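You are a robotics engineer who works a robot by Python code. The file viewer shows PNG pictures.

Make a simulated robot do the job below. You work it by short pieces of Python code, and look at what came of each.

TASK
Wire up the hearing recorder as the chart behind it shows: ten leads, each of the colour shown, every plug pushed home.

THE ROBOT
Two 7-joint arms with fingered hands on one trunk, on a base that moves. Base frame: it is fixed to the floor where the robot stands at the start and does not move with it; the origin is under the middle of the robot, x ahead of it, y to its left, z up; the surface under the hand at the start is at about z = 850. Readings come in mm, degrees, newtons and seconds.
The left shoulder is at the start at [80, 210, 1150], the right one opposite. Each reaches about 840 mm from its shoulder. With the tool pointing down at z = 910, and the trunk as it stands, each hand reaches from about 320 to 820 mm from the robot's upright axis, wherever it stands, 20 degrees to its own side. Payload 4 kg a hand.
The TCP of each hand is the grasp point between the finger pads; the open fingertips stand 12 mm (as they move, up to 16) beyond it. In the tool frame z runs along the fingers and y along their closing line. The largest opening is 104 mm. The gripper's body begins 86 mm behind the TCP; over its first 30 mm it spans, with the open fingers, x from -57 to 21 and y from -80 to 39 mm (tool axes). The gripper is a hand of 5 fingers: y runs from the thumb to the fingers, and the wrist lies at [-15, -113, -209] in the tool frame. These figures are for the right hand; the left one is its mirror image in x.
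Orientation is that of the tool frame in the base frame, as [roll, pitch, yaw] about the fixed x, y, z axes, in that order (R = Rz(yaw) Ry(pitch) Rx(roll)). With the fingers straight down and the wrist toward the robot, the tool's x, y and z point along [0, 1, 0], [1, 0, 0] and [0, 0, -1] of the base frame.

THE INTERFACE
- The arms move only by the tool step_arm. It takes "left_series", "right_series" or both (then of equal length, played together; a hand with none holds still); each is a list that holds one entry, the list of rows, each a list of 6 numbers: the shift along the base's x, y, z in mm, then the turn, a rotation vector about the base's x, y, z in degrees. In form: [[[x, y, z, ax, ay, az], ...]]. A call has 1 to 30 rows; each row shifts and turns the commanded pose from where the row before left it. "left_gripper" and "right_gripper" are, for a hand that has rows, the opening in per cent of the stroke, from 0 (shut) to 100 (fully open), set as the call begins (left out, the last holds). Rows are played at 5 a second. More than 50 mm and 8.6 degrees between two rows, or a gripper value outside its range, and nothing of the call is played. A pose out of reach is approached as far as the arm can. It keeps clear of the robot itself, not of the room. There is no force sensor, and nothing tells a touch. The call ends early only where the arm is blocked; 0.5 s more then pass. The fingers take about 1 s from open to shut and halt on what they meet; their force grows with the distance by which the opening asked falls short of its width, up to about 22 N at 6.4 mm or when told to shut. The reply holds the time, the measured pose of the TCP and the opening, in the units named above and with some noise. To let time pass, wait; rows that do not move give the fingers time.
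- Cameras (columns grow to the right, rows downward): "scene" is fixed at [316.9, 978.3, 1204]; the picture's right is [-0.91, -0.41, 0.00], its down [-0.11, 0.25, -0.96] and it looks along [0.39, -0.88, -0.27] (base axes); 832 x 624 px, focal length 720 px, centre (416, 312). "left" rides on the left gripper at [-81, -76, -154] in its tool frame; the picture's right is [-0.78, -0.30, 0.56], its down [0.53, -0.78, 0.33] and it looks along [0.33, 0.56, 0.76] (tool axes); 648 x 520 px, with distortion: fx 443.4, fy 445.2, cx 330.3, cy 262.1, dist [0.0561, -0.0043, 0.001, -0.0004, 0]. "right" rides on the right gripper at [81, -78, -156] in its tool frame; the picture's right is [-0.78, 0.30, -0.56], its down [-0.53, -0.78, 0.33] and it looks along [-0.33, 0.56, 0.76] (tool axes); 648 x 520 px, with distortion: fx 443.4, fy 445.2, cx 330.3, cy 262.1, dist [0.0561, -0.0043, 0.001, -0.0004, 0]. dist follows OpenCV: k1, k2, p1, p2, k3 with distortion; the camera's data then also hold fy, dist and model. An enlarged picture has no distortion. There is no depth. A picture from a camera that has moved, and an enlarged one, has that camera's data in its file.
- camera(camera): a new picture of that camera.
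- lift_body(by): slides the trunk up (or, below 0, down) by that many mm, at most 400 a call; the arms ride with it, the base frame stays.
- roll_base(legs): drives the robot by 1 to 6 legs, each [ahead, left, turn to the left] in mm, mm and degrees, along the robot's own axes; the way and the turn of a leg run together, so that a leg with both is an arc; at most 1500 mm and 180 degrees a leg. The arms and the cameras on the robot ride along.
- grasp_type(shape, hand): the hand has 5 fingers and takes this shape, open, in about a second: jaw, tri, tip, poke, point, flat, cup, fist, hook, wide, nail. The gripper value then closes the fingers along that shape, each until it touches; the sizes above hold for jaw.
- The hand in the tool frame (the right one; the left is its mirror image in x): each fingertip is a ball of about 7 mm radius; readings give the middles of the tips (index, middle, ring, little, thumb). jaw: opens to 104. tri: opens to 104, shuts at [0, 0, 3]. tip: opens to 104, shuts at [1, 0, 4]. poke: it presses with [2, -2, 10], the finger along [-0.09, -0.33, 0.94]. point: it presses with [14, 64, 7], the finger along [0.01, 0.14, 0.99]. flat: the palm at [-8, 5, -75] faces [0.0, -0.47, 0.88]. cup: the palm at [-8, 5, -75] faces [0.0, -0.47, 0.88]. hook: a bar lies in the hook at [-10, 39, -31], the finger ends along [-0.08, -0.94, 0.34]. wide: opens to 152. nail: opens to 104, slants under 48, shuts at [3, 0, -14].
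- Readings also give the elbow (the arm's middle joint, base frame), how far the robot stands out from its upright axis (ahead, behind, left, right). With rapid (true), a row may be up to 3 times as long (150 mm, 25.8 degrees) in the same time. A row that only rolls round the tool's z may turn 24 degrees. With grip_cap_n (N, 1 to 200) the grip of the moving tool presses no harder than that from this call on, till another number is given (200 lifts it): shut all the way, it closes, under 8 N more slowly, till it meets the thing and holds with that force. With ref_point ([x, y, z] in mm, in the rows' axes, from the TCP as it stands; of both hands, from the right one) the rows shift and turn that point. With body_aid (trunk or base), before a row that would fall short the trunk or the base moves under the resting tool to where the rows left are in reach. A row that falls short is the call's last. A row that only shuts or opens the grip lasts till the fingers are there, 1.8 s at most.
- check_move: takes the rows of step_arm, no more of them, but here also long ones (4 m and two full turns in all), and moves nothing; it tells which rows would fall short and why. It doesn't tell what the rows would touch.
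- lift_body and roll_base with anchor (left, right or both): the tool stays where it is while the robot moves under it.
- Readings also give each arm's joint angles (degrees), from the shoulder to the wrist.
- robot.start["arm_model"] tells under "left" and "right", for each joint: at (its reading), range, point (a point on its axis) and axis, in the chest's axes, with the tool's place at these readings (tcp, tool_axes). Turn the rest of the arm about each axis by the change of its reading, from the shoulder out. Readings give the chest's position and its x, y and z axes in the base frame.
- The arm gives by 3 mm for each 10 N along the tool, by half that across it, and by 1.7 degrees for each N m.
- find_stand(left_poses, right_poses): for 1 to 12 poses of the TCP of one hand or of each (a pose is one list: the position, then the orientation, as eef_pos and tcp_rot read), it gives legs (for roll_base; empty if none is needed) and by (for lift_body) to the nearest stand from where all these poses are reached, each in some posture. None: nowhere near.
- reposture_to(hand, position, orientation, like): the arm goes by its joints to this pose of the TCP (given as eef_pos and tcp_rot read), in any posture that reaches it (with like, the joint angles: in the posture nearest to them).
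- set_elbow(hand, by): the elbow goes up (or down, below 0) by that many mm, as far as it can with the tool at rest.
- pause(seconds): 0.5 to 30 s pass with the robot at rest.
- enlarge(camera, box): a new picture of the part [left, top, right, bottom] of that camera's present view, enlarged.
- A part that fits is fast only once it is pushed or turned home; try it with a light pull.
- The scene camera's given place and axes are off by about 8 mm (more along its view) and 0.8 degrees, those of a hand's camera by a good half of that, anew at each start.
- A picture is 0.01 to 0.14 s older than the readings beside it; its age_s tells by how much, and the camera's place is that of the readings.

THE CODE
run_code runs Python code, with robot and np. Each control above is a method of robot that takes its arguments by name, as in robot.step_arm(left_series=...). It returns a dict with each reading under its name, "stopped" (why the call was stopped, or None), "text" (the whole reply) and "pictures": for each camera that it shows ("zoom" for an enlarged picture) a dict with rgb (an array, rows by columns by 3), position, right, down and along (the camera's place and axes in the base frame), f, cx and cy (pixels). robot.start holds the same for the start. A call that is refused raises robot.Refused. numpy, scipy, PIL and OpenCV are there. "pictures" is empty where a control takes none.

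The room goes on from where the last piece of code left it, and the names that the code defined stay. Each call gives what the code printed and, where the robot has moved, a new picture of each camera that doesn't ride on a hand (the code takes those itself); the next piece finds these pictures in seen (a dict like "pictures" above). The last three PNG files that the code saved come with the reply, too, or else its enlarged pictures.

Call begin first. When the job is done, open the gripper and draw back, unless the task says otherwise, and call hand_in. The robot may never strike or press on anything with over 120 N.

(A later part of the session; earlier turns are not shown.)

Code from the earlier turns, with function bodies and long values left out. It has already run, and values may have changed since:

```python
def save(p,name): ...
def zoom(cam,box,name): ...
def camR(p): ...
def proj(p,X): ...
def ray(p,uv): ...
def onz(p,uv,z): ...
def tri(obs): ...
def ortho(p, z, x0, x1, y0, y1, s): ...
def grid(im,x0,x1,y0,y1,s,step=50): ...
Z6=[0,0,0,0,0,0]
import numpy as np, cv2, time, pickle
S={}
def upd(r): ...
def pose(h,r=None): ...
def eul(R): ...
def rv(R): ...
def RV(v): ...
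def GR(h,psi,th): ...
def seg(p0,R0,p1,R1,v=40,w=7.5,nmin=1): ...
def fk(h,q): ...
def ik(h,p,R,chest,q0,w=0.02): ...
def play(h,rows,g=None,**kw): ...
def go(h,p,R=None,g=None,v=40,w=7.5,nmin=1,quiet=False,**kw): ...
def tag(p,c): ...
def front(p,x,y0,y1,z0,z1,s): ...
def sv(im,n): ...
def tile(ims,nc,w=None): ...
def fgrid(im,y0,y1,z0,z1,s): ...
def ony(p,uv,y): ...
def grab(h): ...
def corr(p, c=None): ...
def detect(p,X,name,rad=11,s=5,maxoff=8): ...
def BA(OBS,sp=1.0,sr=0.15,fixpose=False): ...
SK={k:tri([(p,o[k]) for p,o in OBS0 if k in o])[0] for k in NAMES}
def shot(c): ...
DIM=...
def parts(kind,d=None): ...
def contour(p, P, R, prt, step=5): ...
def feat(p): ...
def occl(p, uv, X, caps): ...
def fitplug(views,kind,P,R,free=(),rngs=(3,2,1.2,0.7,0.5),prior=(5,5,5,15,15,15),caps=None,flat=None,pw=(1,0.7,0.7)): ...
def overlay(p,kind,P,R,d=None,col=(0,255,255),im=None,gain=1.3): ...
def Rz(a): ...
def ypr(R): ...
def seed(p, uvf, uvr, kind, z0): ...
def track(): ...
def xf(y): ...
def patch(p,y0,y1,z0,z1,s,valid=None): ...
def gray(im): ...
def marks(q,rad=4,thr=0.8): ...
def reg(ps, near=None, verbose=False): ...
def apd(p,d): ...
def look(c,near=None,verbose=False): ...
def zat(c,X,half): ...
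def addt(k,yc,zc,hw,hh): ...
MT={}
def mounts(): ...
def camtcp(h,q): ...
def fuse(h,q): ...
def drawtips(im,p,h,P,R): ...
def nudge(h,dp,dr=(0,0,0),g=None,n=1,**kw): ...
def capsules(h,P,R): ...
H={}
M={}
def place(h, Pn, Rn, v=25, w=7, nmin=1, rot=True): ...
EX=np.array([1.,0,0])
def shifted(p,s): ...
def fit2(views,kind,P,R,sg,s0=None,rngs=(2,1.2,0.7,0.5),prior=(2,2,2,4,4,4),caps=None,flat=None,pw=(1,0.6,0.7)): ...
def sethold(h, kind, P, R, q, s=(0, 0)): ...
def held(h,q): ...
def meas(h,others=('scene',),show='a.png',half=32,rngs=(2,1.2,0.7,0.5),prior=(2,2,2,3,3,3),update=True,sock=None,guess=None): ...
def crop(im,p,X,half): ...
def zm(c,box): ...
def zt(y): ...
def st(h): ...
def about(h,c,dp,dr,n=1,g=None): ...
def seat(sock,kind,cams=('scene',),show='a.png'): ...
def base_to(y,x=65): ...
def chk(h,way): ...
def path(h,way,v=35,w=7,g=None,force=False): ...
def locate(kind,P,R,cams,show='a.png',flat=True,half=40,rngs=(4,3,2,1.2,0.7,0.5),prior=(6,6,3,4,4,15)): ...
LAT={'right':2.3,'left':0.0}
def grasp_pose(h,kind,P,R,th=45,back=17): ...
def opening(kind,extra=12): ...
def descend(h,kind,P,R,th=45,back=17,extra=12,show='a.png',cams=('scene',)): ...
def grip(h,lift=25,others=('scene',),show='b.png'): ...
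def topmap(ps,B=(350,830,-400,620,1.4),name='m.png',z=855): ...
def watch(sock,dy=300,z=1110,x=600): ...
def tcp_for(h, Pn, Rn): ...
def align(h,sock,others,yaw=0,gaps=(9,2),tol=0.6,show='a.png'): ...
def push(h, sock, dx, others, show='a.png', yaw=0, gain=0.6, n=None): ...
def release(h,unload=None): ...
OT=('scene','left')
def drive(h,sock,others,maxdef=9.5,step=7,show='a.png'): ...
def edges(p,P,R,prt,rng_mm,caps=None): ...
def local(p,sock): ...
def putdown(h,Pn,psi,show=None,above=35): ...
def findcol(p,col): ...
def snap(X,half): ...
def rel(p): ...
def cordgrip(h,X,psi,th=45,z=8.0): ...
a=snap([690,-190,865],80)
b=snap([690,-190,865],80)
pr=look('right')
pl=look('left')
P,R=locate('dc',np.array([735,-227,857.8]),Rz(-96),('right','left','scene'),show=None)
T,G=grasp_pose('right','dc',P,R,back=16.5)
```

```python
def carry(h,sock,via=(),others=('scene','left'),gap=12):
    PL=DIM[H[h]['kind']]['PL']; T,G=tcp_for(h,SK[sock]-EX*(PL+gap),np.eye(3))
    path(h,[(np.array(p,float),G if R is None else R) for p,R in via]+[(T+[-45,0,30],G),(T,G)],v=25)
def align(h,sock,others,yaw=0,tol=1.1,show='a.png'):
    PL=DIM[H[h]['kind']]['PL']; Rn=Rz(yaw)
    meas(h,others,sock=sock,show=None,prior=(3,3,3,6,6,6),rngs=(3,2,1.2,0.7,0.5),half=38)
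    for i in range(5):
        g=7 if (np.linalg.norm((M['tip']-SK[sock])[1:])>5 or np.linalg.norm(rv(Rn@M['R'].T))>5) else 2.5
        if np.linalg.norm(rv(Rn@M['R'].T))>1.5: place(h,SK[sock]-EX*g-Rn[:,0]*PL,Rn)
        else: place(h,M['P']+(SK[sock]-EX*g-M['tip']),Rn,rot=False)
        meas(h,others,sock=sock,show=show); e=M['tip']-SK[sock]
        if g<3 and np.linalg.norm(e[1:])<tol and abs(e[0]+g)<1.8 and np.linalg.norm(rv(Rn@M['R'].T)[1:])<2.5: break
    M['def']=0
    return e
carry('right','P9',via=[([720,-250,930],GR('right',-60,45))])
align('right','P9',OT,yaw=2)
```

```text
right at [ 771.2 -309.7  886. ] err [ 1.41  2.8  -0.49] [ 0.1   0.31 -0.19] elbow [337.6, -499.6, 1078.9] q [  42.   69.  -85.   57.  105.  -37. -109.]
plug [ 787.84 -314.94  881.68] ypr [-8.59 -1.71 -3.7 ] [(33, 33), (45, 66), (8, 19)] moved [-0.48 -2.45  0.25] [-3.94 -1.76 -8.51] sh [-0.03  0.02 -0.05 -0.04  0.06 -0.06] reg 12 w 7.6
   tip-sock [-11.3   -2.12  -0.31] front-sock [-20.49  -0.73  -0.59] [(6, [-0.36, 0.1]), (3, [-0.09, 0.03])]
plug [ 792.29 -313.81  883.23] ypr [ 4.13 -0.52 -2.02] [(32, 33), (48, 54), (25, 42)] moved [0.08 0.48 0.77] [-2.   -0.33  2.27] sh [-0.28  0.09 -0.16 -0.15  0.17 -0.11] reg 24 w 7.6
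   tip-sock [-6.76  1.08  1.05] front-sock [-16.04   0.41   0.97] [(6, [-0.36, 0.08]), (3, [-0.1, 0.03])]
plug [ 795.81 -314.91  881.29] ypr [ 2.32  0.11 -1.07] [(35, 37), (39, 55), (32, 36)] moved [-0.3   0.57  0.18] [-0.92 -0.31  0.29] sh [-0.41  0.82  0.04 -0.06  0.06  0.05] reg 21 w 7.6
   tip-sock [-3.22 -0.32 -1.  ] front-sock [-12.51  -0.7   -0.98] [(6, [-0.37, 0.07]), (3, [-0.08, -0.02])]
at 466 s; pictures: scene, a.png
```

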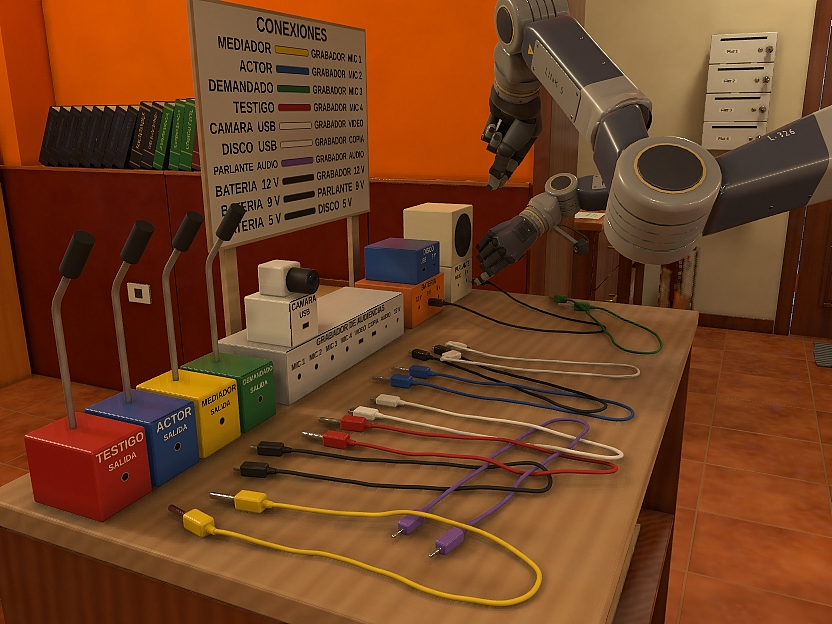

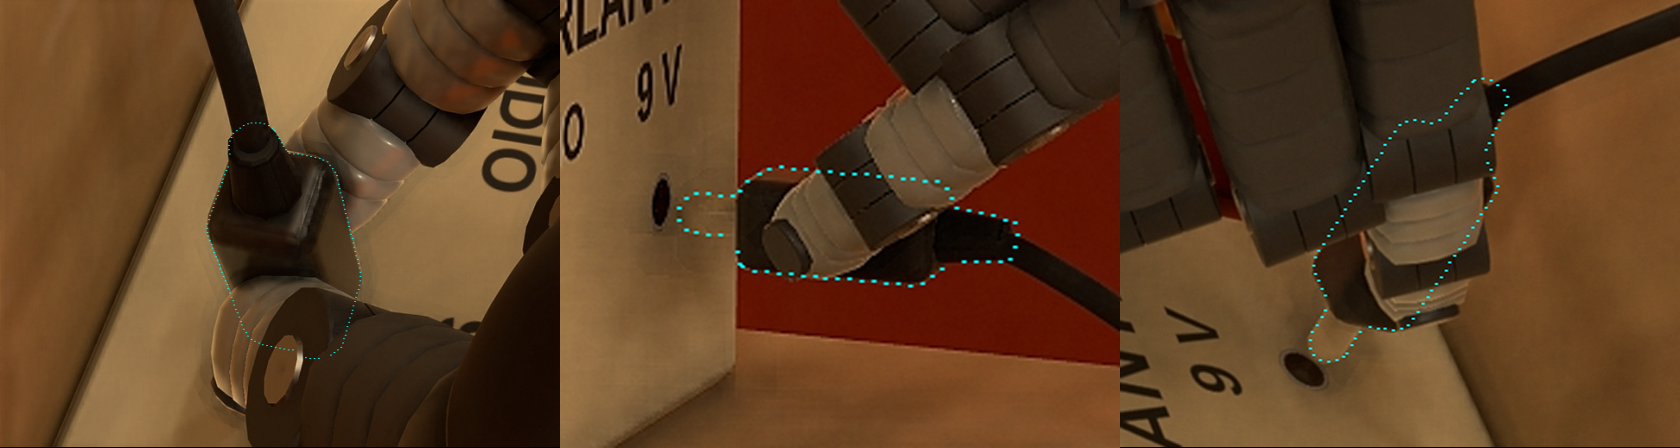

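```python
def drive(h,sock,others,maxdef=10,step=None,show='a.png',yaw=None):
    PL=DIM[H[h]['kind']]['PL']; step=step or (7 if PL>20 else 5.5)
    if yaw is None: yaw=1.5 if h=='right' else -1.5
    for i in range(14):
        gap=SK[sock][0]-M['P'][0]
        dx=float(np.clip(gap+max(1.5,5.5-M['def']),2.0,step))
        if M['def']>maxdef: print('deficit too large, gap',gap); return False
        if M['def']>6.5 and gap>1: dx=min(dx,3)
        adv=push(h,sock,dx,others,show=show,yaw=yaw if gap>1.5 else 0,gain=0.6 if gap>1.5 else 0.3); gap=SK[sock][0]-M['P'][0]
        if gap<0.9 and adv<0.35 and M['def']>5.5: return True
        if gap>PL-1.5 and M['def']>3: print('pin not entering'); return False
    return False
ok=drive('right','P9',OT); print(ok)
```

```text
plug [ 799.83 -314.19  882.88] ypr [ 2.14  1.38 -0.57] [(35, 41), (37, 47), (23, 33)] moved [-0.14  0.35 -0.36] [-0.17  1.28  0.31] sh [-0.48  1.07  0.02 -0.03  0.03  0.01] reg 20 w 7.6
   tip-sock [0.8  0.37 0.39] front-sock [-8.49  0.02  0.61] [(5, [-0.41, 0.12]), (4, [-0.14, 0.04])]
   advanced 4.0 of 5.5, deficit 1.5
plug [ 802.2  -313.71  882.71] ypr [ 3.05 -0.11  0.5 ] [(33, 37), (33, 47), (20, 26)] moved [-1.4   0.12  0.47] [ 0.49 -0.54  0.99] sh [-0.74  1.27 -0.01 -0.09  0.08  0.01] reg 19 w 7.6
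   tip-sock [3.15 0.99 0.46] front-sock [-6.13  0.5   0.44] [(5, [-0.39, 0.11]), (5, [-0.12, -0.0])]
   advanced 2.4 of 5.5, deficit 4.6
plug [ 807.17 -313.68  882.7 ] ypr [ 1.52 -1.49  2.03] [(34, 38), (29, 45), (18, 22)] moved [ 0.22 -0.49  0.2 ] [ 1.9  -1.56 -0.79] sh [-0.34  0.7   0.    0.08 -0.07 -0.03] reg 18 w 7.7
   tip-sock [8.13 0.78 0.67] front-sock [-1.16  0.53  0.43] [(5, [-0.39, 0.12]), (3, [-0.13, 0.07])]
   advanced 5.0 of 5.5, deficit 5.1
plug [ 807.77 -314.33  882.43] ypr [-0.19  0.38  2.26] [(32, 40), (21, 27), (21, 32)] moved [-0.12 -0.48 -0.75] [ 0.81  1.48 -1.41] sh [-0.22  0.36  0.09  0.03 -0.06  0.06] reg 16 w 8.0
   tip-sock [ 8.74 -0.15  0.1 ] front-sock [-0.56 -0.12  0.16] [(5, [-0.4, 0.12]), (3, [-0.2, -0.08])]
   advanced 0.6 of 2.7, deficit 7.2
plug [ 807.93 -315.12  882.29] ypr [-1.4   0.36  0.21] [(25, 32), (34, 42), (12, 19)] moved [-0.83 -1.   -0.83] [-1.37  0.34 -1.13] sh [ 0.07  0.03  0.02  0.02 -0.02 -0.  ] reg 17 w 8.0
   tip-sock [ 8.9  -1.14 -0.03] front-sock [-0.4  -0.91  0.02] [(5, [-0.4, 0.11]), (3, [-0.23, -0.07])]
   advanced 0.2 of 2.1, deficit 9.1
True
at 470 s; pictures: scene, a.png
```

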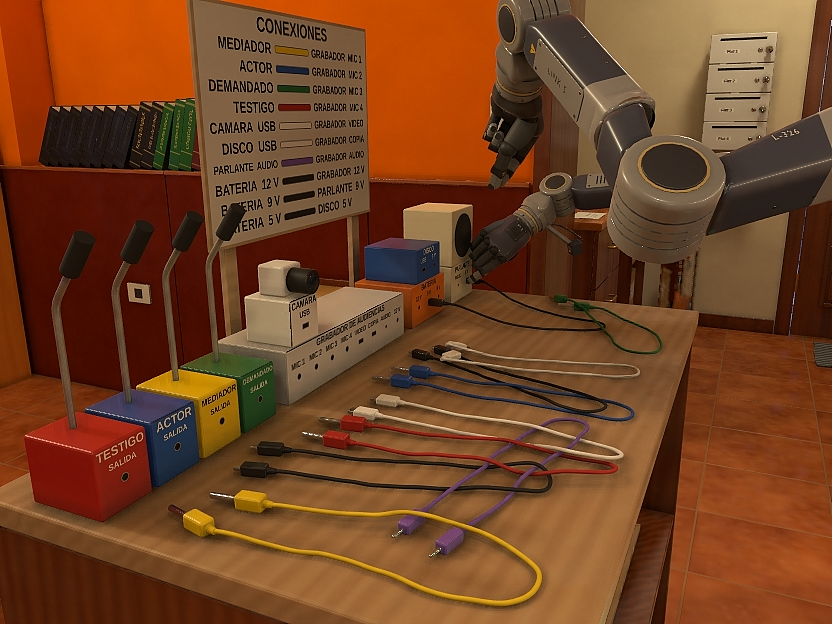

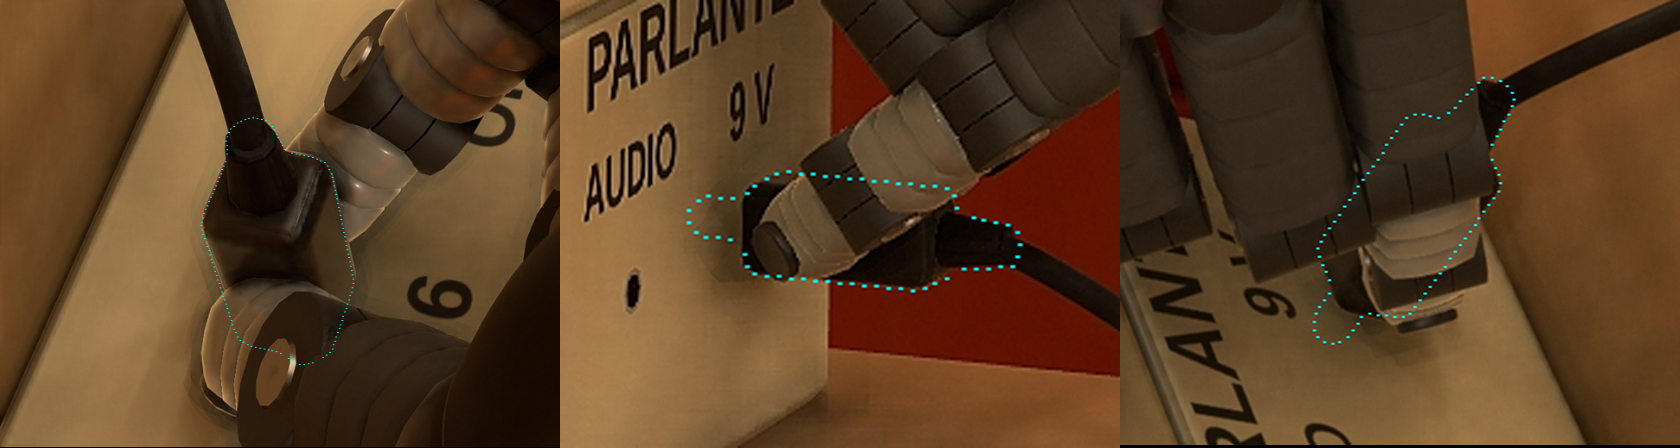

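```python
release('right')
seat('P9','dc',('scene','left'));
path('right',[([620,-260,1080],GR('right',-40,25))])
pr1=look('right')
path('left',[([560,150,1150],GR('left',20,25))])
base_to(220,55)
path('right',[([660,-20,1030],GR('right',-95,35))])
pr=look('right'); topmap([pr1,pr,look('left')],B=(400,820,-380,260,2.0));
```

```text
P9 front-sock [-0.43 -0.55  0.04] [-2.11  0.37 -0.35] [(94, 103), (61, 83)] [(5, [-0.39, 0.11]), (5, [-0.09, -0.02])]
right at [ 621.  -257.3 1080.5] err [1.  2.7 0.5] [ 0.27 -0.1  -0.27] elbow [356.0, -493.5, 1091.3] q [ 39.  74. -54. 100.  57. -88. -14.]
left at [ 560.7  150.3 1147.9] err [ 0.7  0.3 -2.1] [-0.36  0.19 -0.13] elbow [302.2, 366.6, 1119.4] q [ 54.  80. -42.  98.  86. -95. -40.]
base [59.4, 221.5, 0.1] None
right at [ 660.9  -20.5 1031.5] err [ 0.9 -0.5  1.5] [ 0.2  -0.02 -0.  ] elbow [394.5, -133.3, 1106.6] q [  26.   76.  -68.   84.   21. -105.   28.]
at 484 s; pictures: scene, a.png, m.png
```

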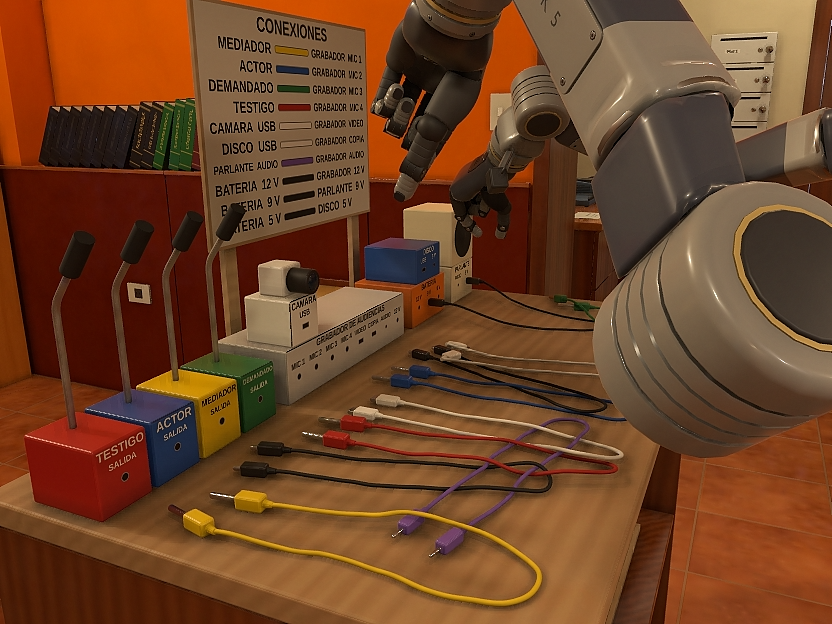

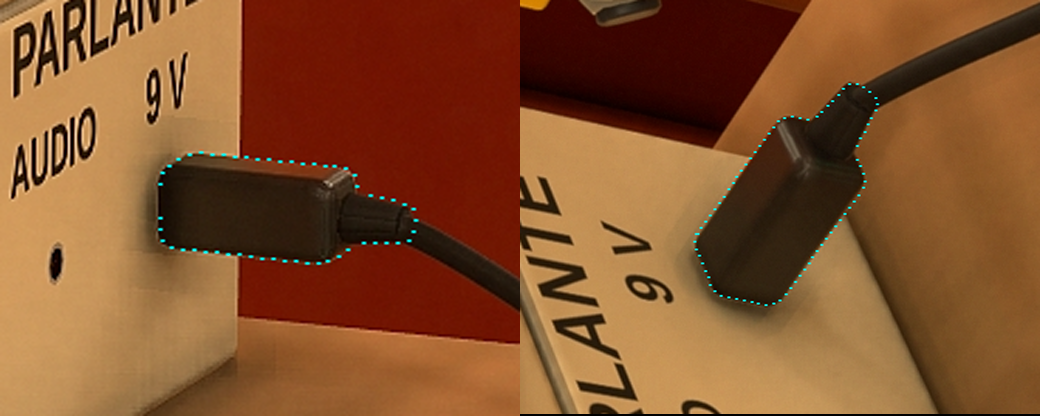

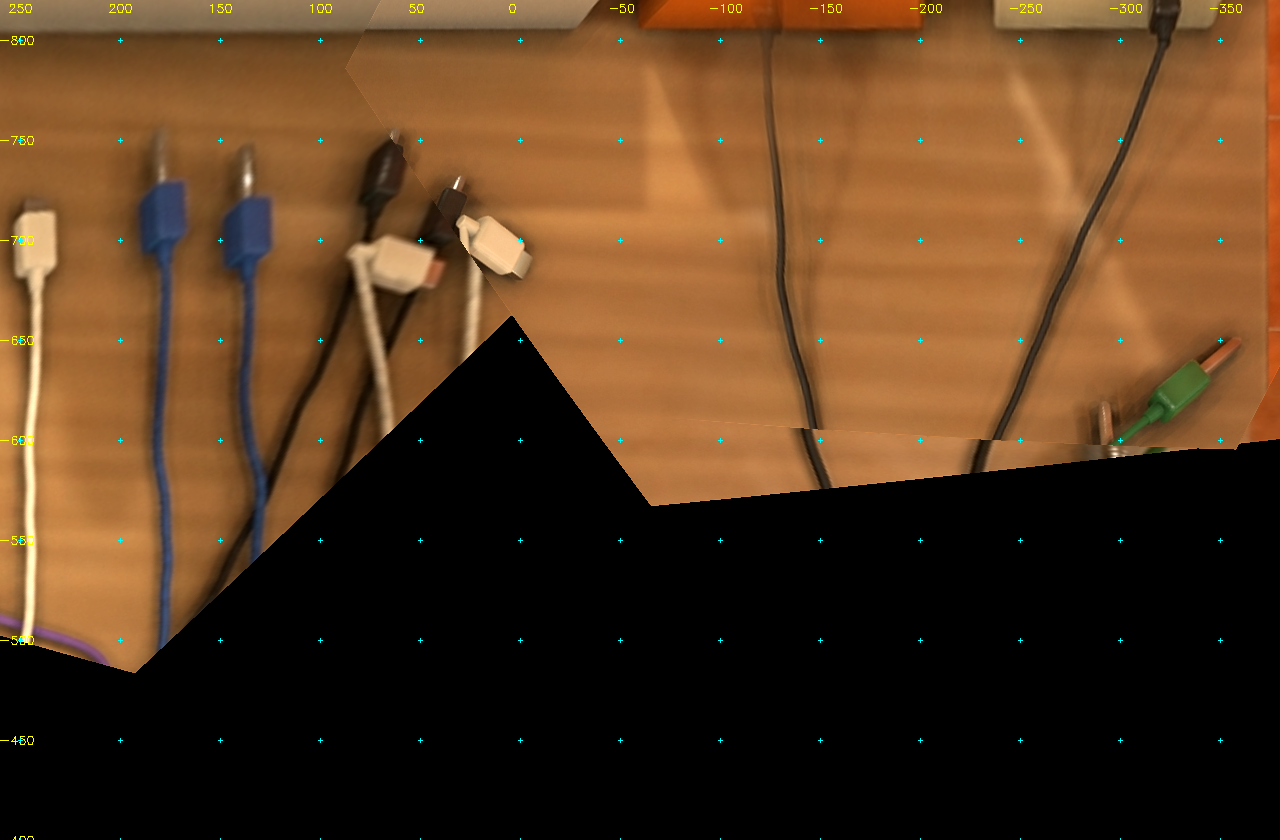

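```python
path('right',[([690,-20,980],GR('right',-110,40))])
PB,RB=locate('usb',np.array([692,1,858.]),Rz(-122)@RV([0,12,0]),('right','scene','left'),flat=False,prior=(6,6,5,15,15,15),show='a.png')
PA,RA=locate('usb',np.array([683,50,861.]),Rz(-103),('right','scene','left'),flat=False,prior=(6,6,5,15,15,15),show='b.png')
```

```text
right at [690.  -21.  979.9] err [ 0.  -1.  -0.1] [-0.14  0.21  0.07] elbow [413.7, -82.5, 1103.8] q [  14.   75.  -72.   61.   16. -105.   37.]
plug [690.87   3.22 854.97] [-116.14   18.14   -0.89] [(75, 82), (87, 101), (80, 105)] sh [-0.9   1.04 -0.1  -0.13  0.38 -0.1 ] above table -1.26
plug [680.45  55.83 860.75] [-105.05    3.04    4.68] [(0, 1), (72, 86), (87, 113)] sh [ 0.   -0.   -0.14 -0.14  0.54 -0.08] above table 4.59
at 485 s; pictures: scene, a.png, b.png
```

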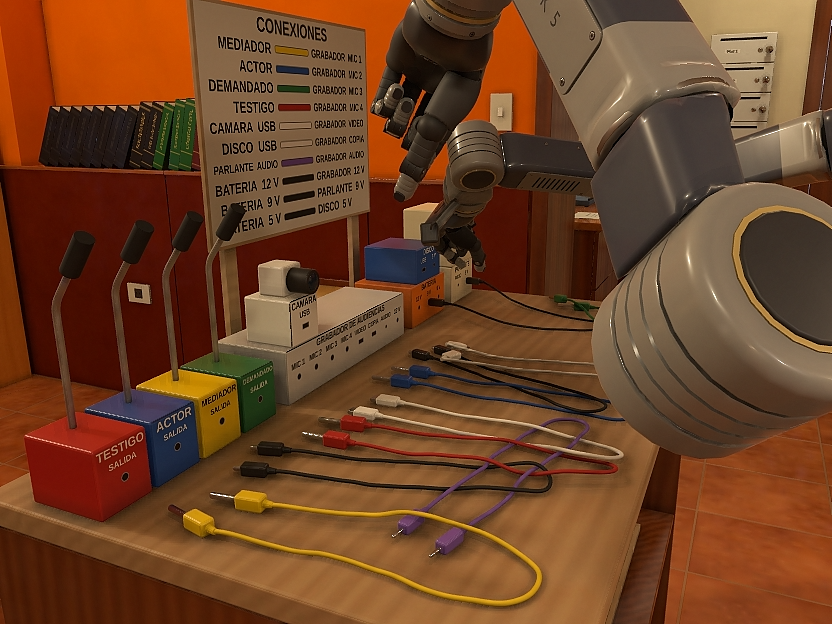

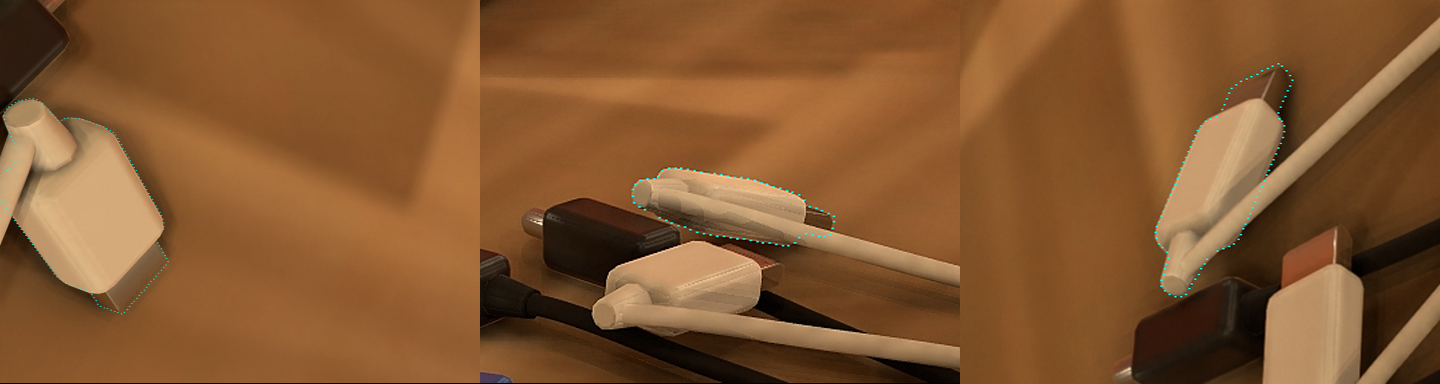

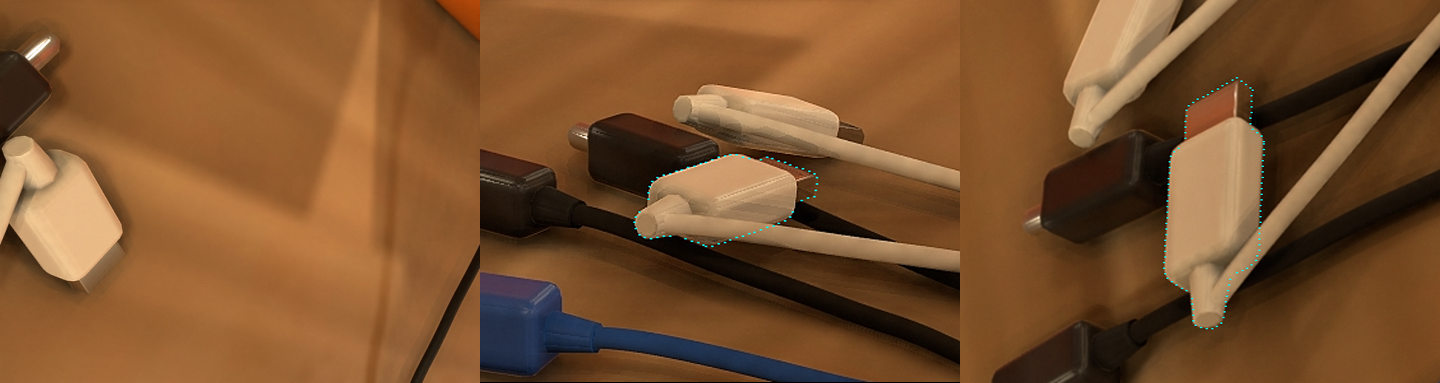

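```python
_path0=path
def path(h,way,v=35,w=7,g=None,force=False):
    for p,R in way:
        c=np.asarray(p,float)+R@MT[h][0]
        if c[0]>350 and c[2]<895: raise RuntimeError('camera pod too low %s'%c)
        if c[0]>770 and c[2]<1130: raise RuntimeError('camera pod near devices %s'%c)
    r=_path0(h,way,v,w,g,force); e=S[h+'_elbow']
    if e[2]<985 and e[0]>250: print('!! elbow low',e)
    return r
def putdown(h,Pn,psi,above=35,th=45):
    kind=H[h]['kind']
    meas(h,(),show=None,prior=(3,3,3,6,6,6),rngs=(3,2,1.2,0.7,0.5))
    p=MT[h][0]+MT[h][1]@(H[h]['p']-np.r_[H[h]['s'],0]); Rl=MT[h][1]@H[h]['R']
    G=GR(h,psi,th); a=G@Rl[:,0]; G=Rz(psi-np.degrees(np.arctan2(a[1],a[0])))@G
    pts=np.vstack(parts(kind))@(G@Rl).T+G@p
    T=np.array([Pn[0],Pn[1],0.])-G@p; T[2]=max(zt(Pn[1])+0.8-pts[:,2].min(),zt(Pn[1])+9.2)
    path(h,[(T+[0,0,above],G),(T+[0,0,8],G)],v=20)
    q=look(h,T); Pt,Rt=fuse(h,q); nudge(h,T-Pt,n=2)
    play(h,[Z6]*4,g=opening(kind,9))
    nudge(h,[0,0,15],n=2); nudge(h,[0,0,45],n=2)
    return np.array([Pn[0],Pn[1],zt(Pn[1])+DIM[kind]['H']/2]),Rz(psi)
def pick(h,kind,P,R,back=17,extra=11,th=45,show='a.png',cams=(),show2=None):
    T,G=grasp_pose(h,kind,P,R,th,back); path(h,[(T+[0,0,60],G)],g=opening(kind,extra))
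    descend(h,kind,P,R,th=th,back=back,extra=extra,cams=cams,show=show)
    grip(h,others=(),show=show2)
    if S[h+'_gripper_width']<DIM[kind]['W']-10: raise RuntimeError('nothing held?')
pick('right','usb',PB,RB,back=9,extra=10,show2='b.png')
```

```text
right at [698.   12.9 920. ] err [ 0.24  0.85 -0.18] [-0.06 -0.13 -0.02] elbow [424.4, -13.7, 1087.5] q [   0.   72.  -73.   40.   12. -102.   44.]
right at [699.   11.5 879.7] err [ 1.24 -0.55 -0.48] [ 0.21 -0.02  0.16] elbow [420.6, -5.0, 1076.7] q [ -1.  70. -76.  36.  13. -97.  47.]
at grasp err [-0.48 -0.03 -0.23] [ 0.09 -0.09  0.06] 4
plug [692.86   3.65 877.41] ypr [-117.01   23.69    4.4 ] [(15, 19)] moved [ 2.92  0.4  -2.11] [ 2.92 -6.89 -2.73] sh [-0.02 -0.15] reg 6 w 12.8
in tcp [-1.38  0.4  11.36] w at closing 11.3
at 492 s; pictures: scene, a.png, b.png
```

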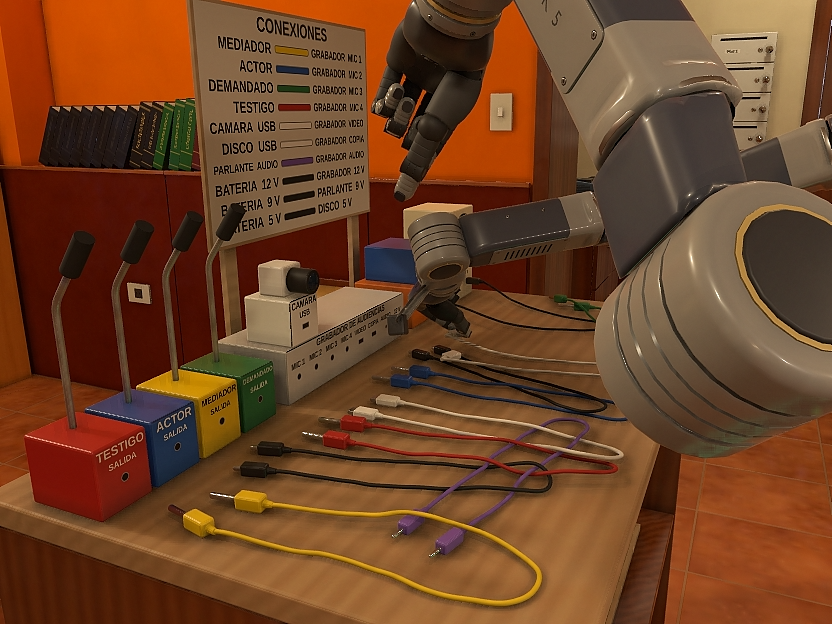

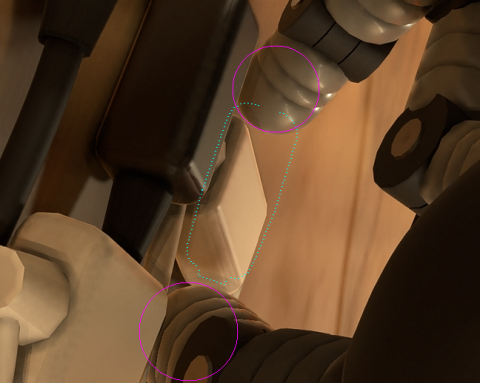

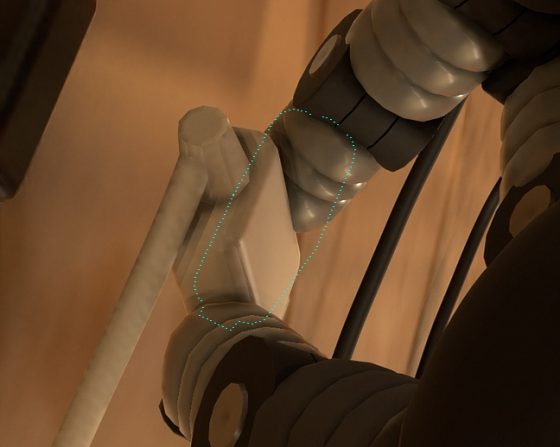

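```python
meas('right',(),guess=(M['P']+[0,0,4],Rz(-116)@RV([0,2,0])),prior=(4,4,4,8,8,8),rngs=(4,3,2,1.2,0.7,0.5),show='b.png')
path('right',[([690,-60,940],GR('right',-90,45)),([690,-170,940],GR('right',-60,45))],v=20)
PB=putdown('right',[712,-222],-45)
path('right',[([690,-80,990],GR('right',-90,40)),([690,30,980],GR('right',-100,40))])
PA,RA=locate('usb',PA,RA,('right','scene','left'),flat=False,prior=(6,6,5,15,15,15),show='a.png')
```

```text
plug [688.51   3.3  880.26] ypr [-118.1     2.47  -18.77] [(25, 27)] moved [-4.35 -0.35 -1.15] [ 8.95 16.49 -1.35] sh [-0.1  -0.03] reg 6 w 12.8
right at [ 690.5 -168.8  939. ] err [ 0.5  1.2 -1. ] [-0.19  0.13 -0.11] elbow [255.7, -247.0, 1086.3] q [ 62.  71. -88.  87.  29. -50.  -6.]
plug [ 695.03 -183.11  934.35] ypr [-60.81  -1.26  -8.03] [(43, 45)] moved [ 0.53 -1.81 -0.12] [  1.92 -11.33   1.19] sh [-0.11  0.07] reg 10 w 13.2
right at [ 703.8 -209.8  870.8] err [-1.53 -0.22  0.08] [ 0.16  0.26 -0.05] elbow [236.5, -258.0, 1105.9] q [  66.   73. -101.   72.   62.  -20.  -41.]
right at [689.6  28.6 979.5] err [-0.4 -1.4 -0.5] [-0.32 -0.1  -0.07] elbow [425.6, -75.0, 1127.2] q [  13.   79.  -80.   66.   23. -102.   40.]
plug [679.58  57.02 861.36] [-105.31    2.55    5.77] [(63, 69), (65, 89), (58, 84)] sh [-0.23  0.97 -0.37 -0.07  0.1  -0.18] above table 5.2
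at 504 s; pictures: scene, b.png, a.png
```

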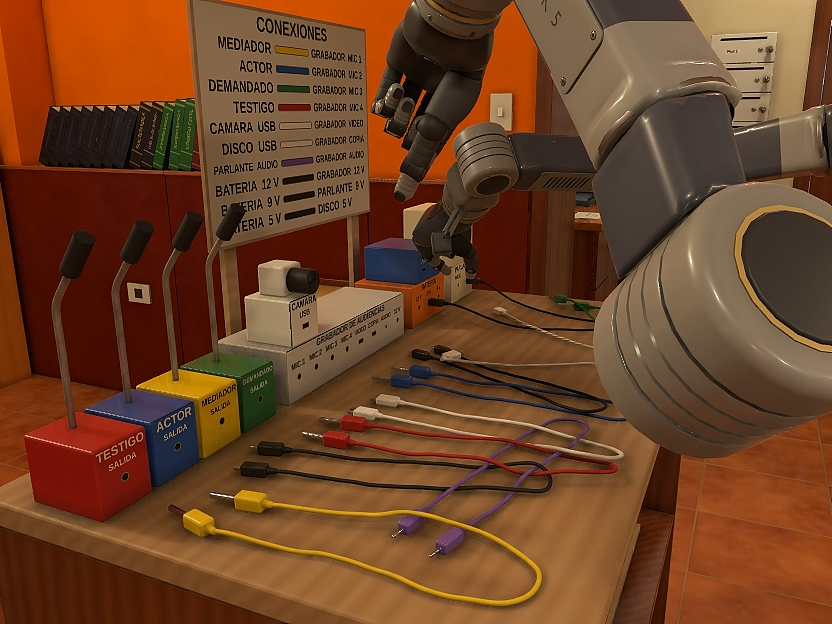

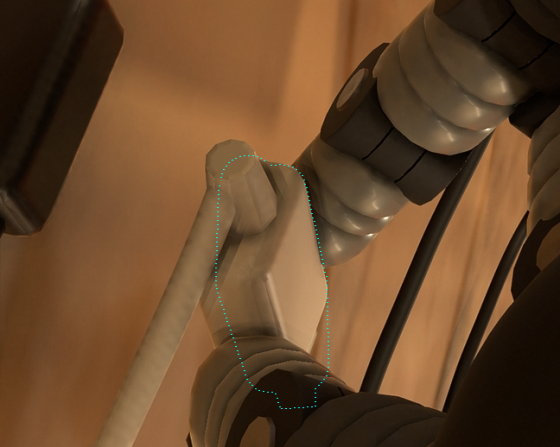

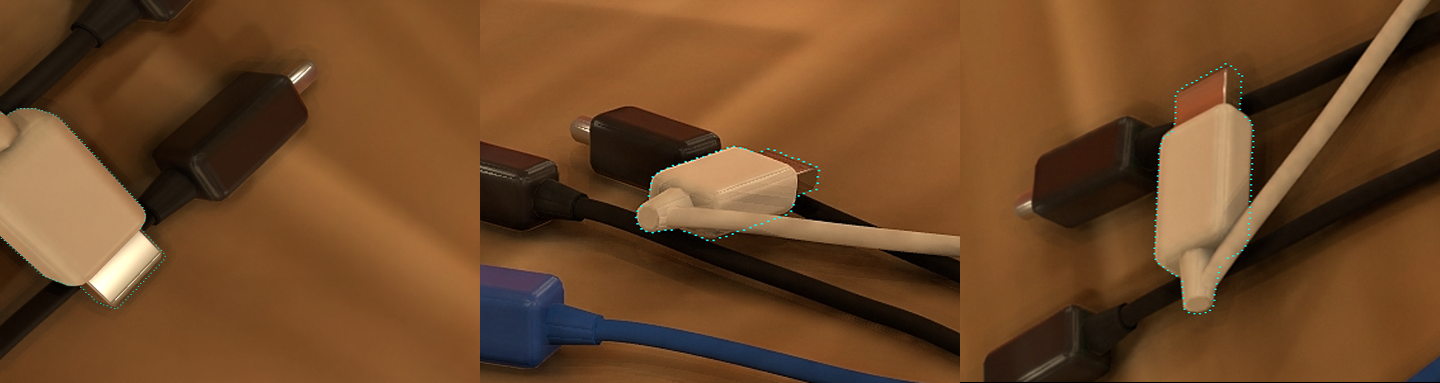

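```python
pick('right','usb',PA,Rz(ypr(RA)[0])@RV([3,2,0]),back=8,extra=9,show=None,show2='b.png')
path('right',[([680,-20,950],GR('right',-90,45)),([650,-165,950],GR('right',-60,45))],v=20)
PA=putdown('right',[655,-214],-50)
path('right',[([600,-150,1080],GR('right',-55,25))])
pr1=look('right')
base_to(100,60)
path('right',[([580,60,1100],GR('right',-40,15))]); path('left',[([560,330,1100],GR('left',20,15))])
topmap([pr1,look('right'),look('left')],B=(400,820,-380,300,2.0));
```

```text
right at [685.1  68.9 924.4] err [0.57 2.45 0.36] [-0.23 -0.08  0.1 ] elbow [429.4, -12.1, 1100.3] q [   0.   74.  -83.   51.   19. -102.   45.]
right at [684.6  65.5 882.2] err [ 0.07 -0.95 -1.84] [0.07 0.27 0.27] elbow [422.0, -5.1, 1087.9] q [ -0.  71. -85.  47.  19. -98.  48.]
at grasp err [-0.45  0.77 -0.02] [ 0.34 -0.26 -0.3 ] 7
plug [678.19  58.83 886.12] ypr [-106.99    1.43    1.55] [(41, 45)] moved [-1.67  1.4  -0.45] [-0.25  1.43 -1.63] sh [-0.06  0.02] reg 8 w 5.5
in tcp [-5.   -3.4   9.47] w at closing 5.5
Traceback (most recent call last):
  File "code90", line 2, in <module>
    pick('right','usb',PA,Rz(ypr(RA)[0])@RV([3,2,0]),back=8,extra=9,show=None,show2='b.png')
    ~~~~^^^^^^^^^^^^^^^^^^^^^^^^^^^^^^^^^^^^^^^^^^^^^^^^^^^^^^^^^^^^^^^^^^^^^^^^^^^^^^^^^^^^
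  File "code88", line 27, in pick
    if S[h+'_gripper_width']<DIM[kind]['W']-10: raise RuntimeError('nothing held?')
                                                ^^^^^^^^^^^^^^^^^^^^^^^^^^^^^^^^^^^
RuntimeError: nothing held?
at 510 s; pictures: scene, b.png
```

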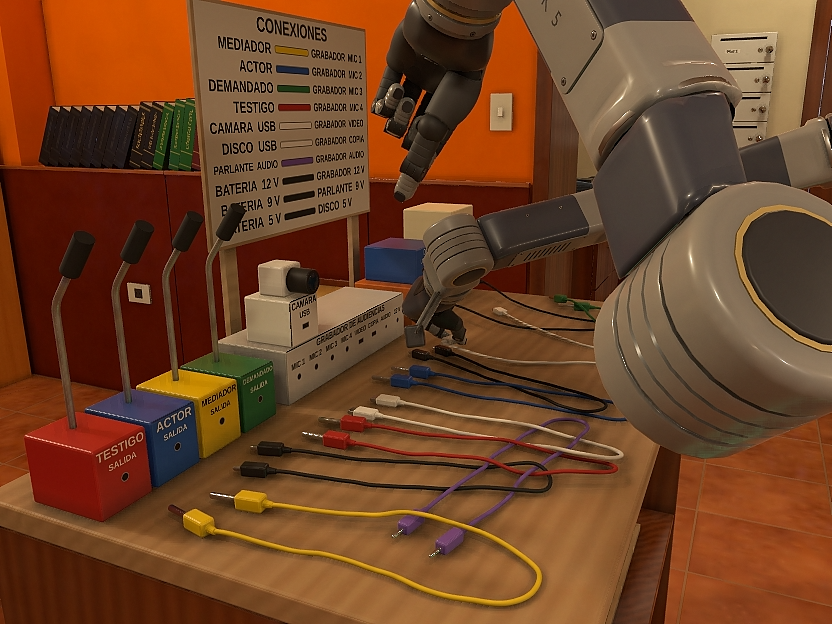

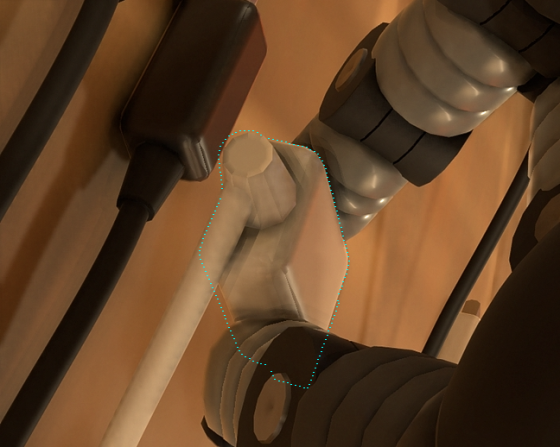

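```python
def pick(h,kind,P,R,back=17,extra=11,th=45,show='a.png',cams=(),show2=None):
    T,G=grasp_pose(h,kind,P,R,th,back); path(h,[(T+[0,0,60],G)],g=opening(kind,extra))
    descend(h,kind,P,R,th=th,back=back,extra=extra,cams=cams,show=show)
    grip(h,others=(),show=show2)
    if S[h+'_gripper_width']<2.5: raise RuntimeError('nothing held?')
path('right',[([680,-20,950],GR('right',-90,45)),([650,-165,950],GR('right',-60,45))],v=20)
PA=putdown('right',[655,-214],-50)
path('right',[([600,-150,1080],GR('right',-55,25))])
pr1=look('right')
base_to(100,60)
path('right',[([580,60,1100],GR('right',-40,15))]); path('left',[([560,330,1100],GR('left',20,15))])
topmap([pr1,look('right'),look('left')],B=(400,820,-380,300,2.0));
```

```text
right at [ 651.  -167.9  948.5] err [ 1.  -2.9 -1.5] [-0.09 -0.05 -0.  ] elbow [230.8, -271.4, 1125.0] q [ 68.  78. -96.  97.  30. -50.   4.]
plug [ 654.45 -177.8   945.13] ypr [-61.34   0.85  -4.58] [(41, 47)] moved [ 0.4  -0.26  0.39] [-2.91  5.36  0.26] sh [-0.06  0.04] reg 12 w 5.5
right at [ 650.3 -201.8  869.9] err [-0.81  1.54  1.26] [-0.03 -0.12  0.14] elbow [202.1, -273.3, 1110.0] q [  74.   74. -106.   87.   34.  -24.  -10.]
right at [ 599.1 -151.9 1079.9] err [-0.9 -1.9 -0.1] [-0.1   0.15  0.42] elbow [189.1, -279.6, 1249.3] q [ 77. 102. -82.  96.  91. -54. -20.]
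base [66.5, 95.3, 0.1] None
right at [ 580.7   61.9 1100.5] err [0.7 1.9 0.5] [ 0.14  0.01 -0.27] elbow [381.6, -281.1, 1238.5] q [ 31. 101. -75.  97.  79. -72.  15.]
left at [ 560.5  328.8 1100.5] err [ 0.5 -1.2  0.5] [ 0.03 -0.09  0.2 ] elbow [304.6, 540.7, 1095.5] q [ 52.  74. -46.  95.  87. -96. -40.]
at 527 s; pictures: scene, m.png
```

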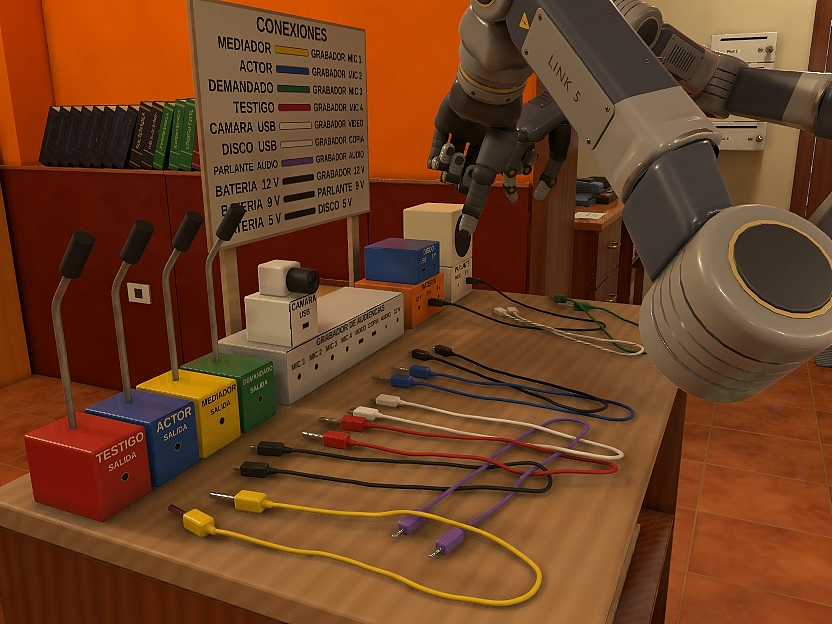

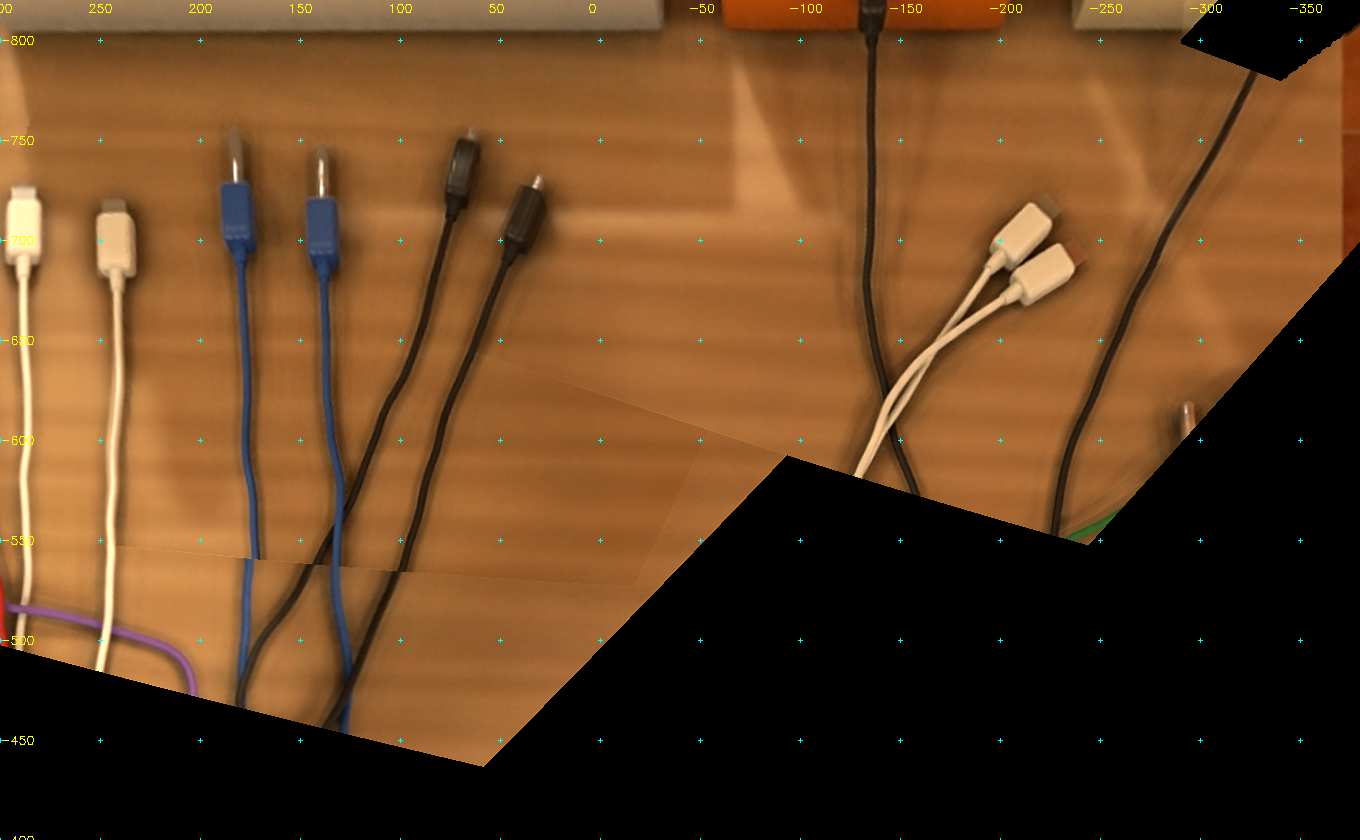

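```python
watch('B12')
path('right',[([670,30,970],GR('right',-20,45))])
P,R=locate('dc',np.array([723,33,857.4]),Rz(-22),('right','left','scene'),show=None)
pick('right','dc',P,R,show=None)
carry('right','B12',via=[([700,0,920],None)])
align('right','B12',OT,yaw=2)
```

```text
left at [ 599.2  209.4 1110.4] err [-0.8  -1.26  0.4 ] [-0.09  0.   -0.14] elbow [370.4, 490.2, 1113.1] q [ 36.  77. -49.  90.  85. -88. -52.]
right at [669.5  27.1 971.8] err [-0.5 -2.9  1.8] [0.1  0.28 0.1 ] elbow [371.7, -302.4, 1157.4] q [ 36.  83. -97.  97.  39. -42.  -3.]
plug [722.48  32.02 856.37] [-23.1    0.64  -0.08] [(89, 94), (74, 86), (61, 96)] sh [-0.61 -0.67  0.61  0.26 -0.12 -0.18] above table -1.08
right at [703.5  42.3 918.2] err [-2.03  0.55 -1.48] [-0.22 -0.34  0.23] elbow [384.6, -267.6, 1119.7] q [ 29.  75. -98.  85.  30. -40.  -0.]
right at [707.4  43.1 879.7] err [1.87 1.35 0.02] [-0.  -0.  -0.1] elbow [384.1, -265.1, 1098.6] q [  28.   71. -100.   80.   24.  -37.    2.]
at grasp err [-0.23  0.35  0.26] [ 0.    0.06 -0.09] 12
plug [723.74  33.43 879.56] ypr [-23.97  -0.37  -2.64] [(34, 34)] moved [ 2.16  1.02 -0.64] [-2.75  0.06 -0.64] sh [-0.03 -0.03] reg 13 w 8.0
in tcp [-11.69  -0.74  18.17] w at closing 7.9
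right at [765.7 -88.2 884.8] err [ 0.13  0.58 -1.28] [-0.32 -0.2   0.18] elbow [395.8, -274.9, 1220.3] q [  30.   93. -137.   54.   28.   31.   20.]
plug [783.83 -91.08 879.6 ] ypr [-3.69  0.35  2.04] [(35, 40), (34, 47), (21, 29)] moved [-3.35 -2.49  0.01] [ 2.2   0.39 -3.81] sh [-0.42 -0.29 -0.04 -0.1   0.09 -0.03] reg 23 w 8.0
   tip-sock [-14.99  -2.34  -2.33] front-sock [-24.27  -1.74  -2.27] [(6, [-0.48, 0.18]), (2, [-0.17, -0.23])]
plug [790.99 -89.62 881.58] ypr [4.91 0.8  1.2 ] [(32, 32), (46, 59), (19, 25)] moved [-0.24  0.87 -0.12] [0.89 0.66 2.97] sh [-0.13 -0.12 -0.13 -0.13  0.17 -0.08] reg 27 w 8.0
   tip-sock [-7.85  0.52 -0.43] front-sock [-17.12  -0.28  -0.3 ] [(4, [-0.49, 0.17]), (1, [-0.18, -0.04])]
plug [796.83 -89.25 881.47] ypr [ 2.28  0.1  -1.13] [(35, 36), (45, 67), (16, 22)] moved [ 0.23 -0.15 -0.14] [-1.13  0.19 -0.1 ] sh [-0.12 -0.47 -0.05 -0.04  0.25 -0.19] reg 23 w 7.9
   tip-sock [-1.98  0.46 -0.42] front-sock [-11.27   0.08  -0.41] [(3, [-0.49, 0.17]), None]
at 541 s; pictures: scene, a.png
```

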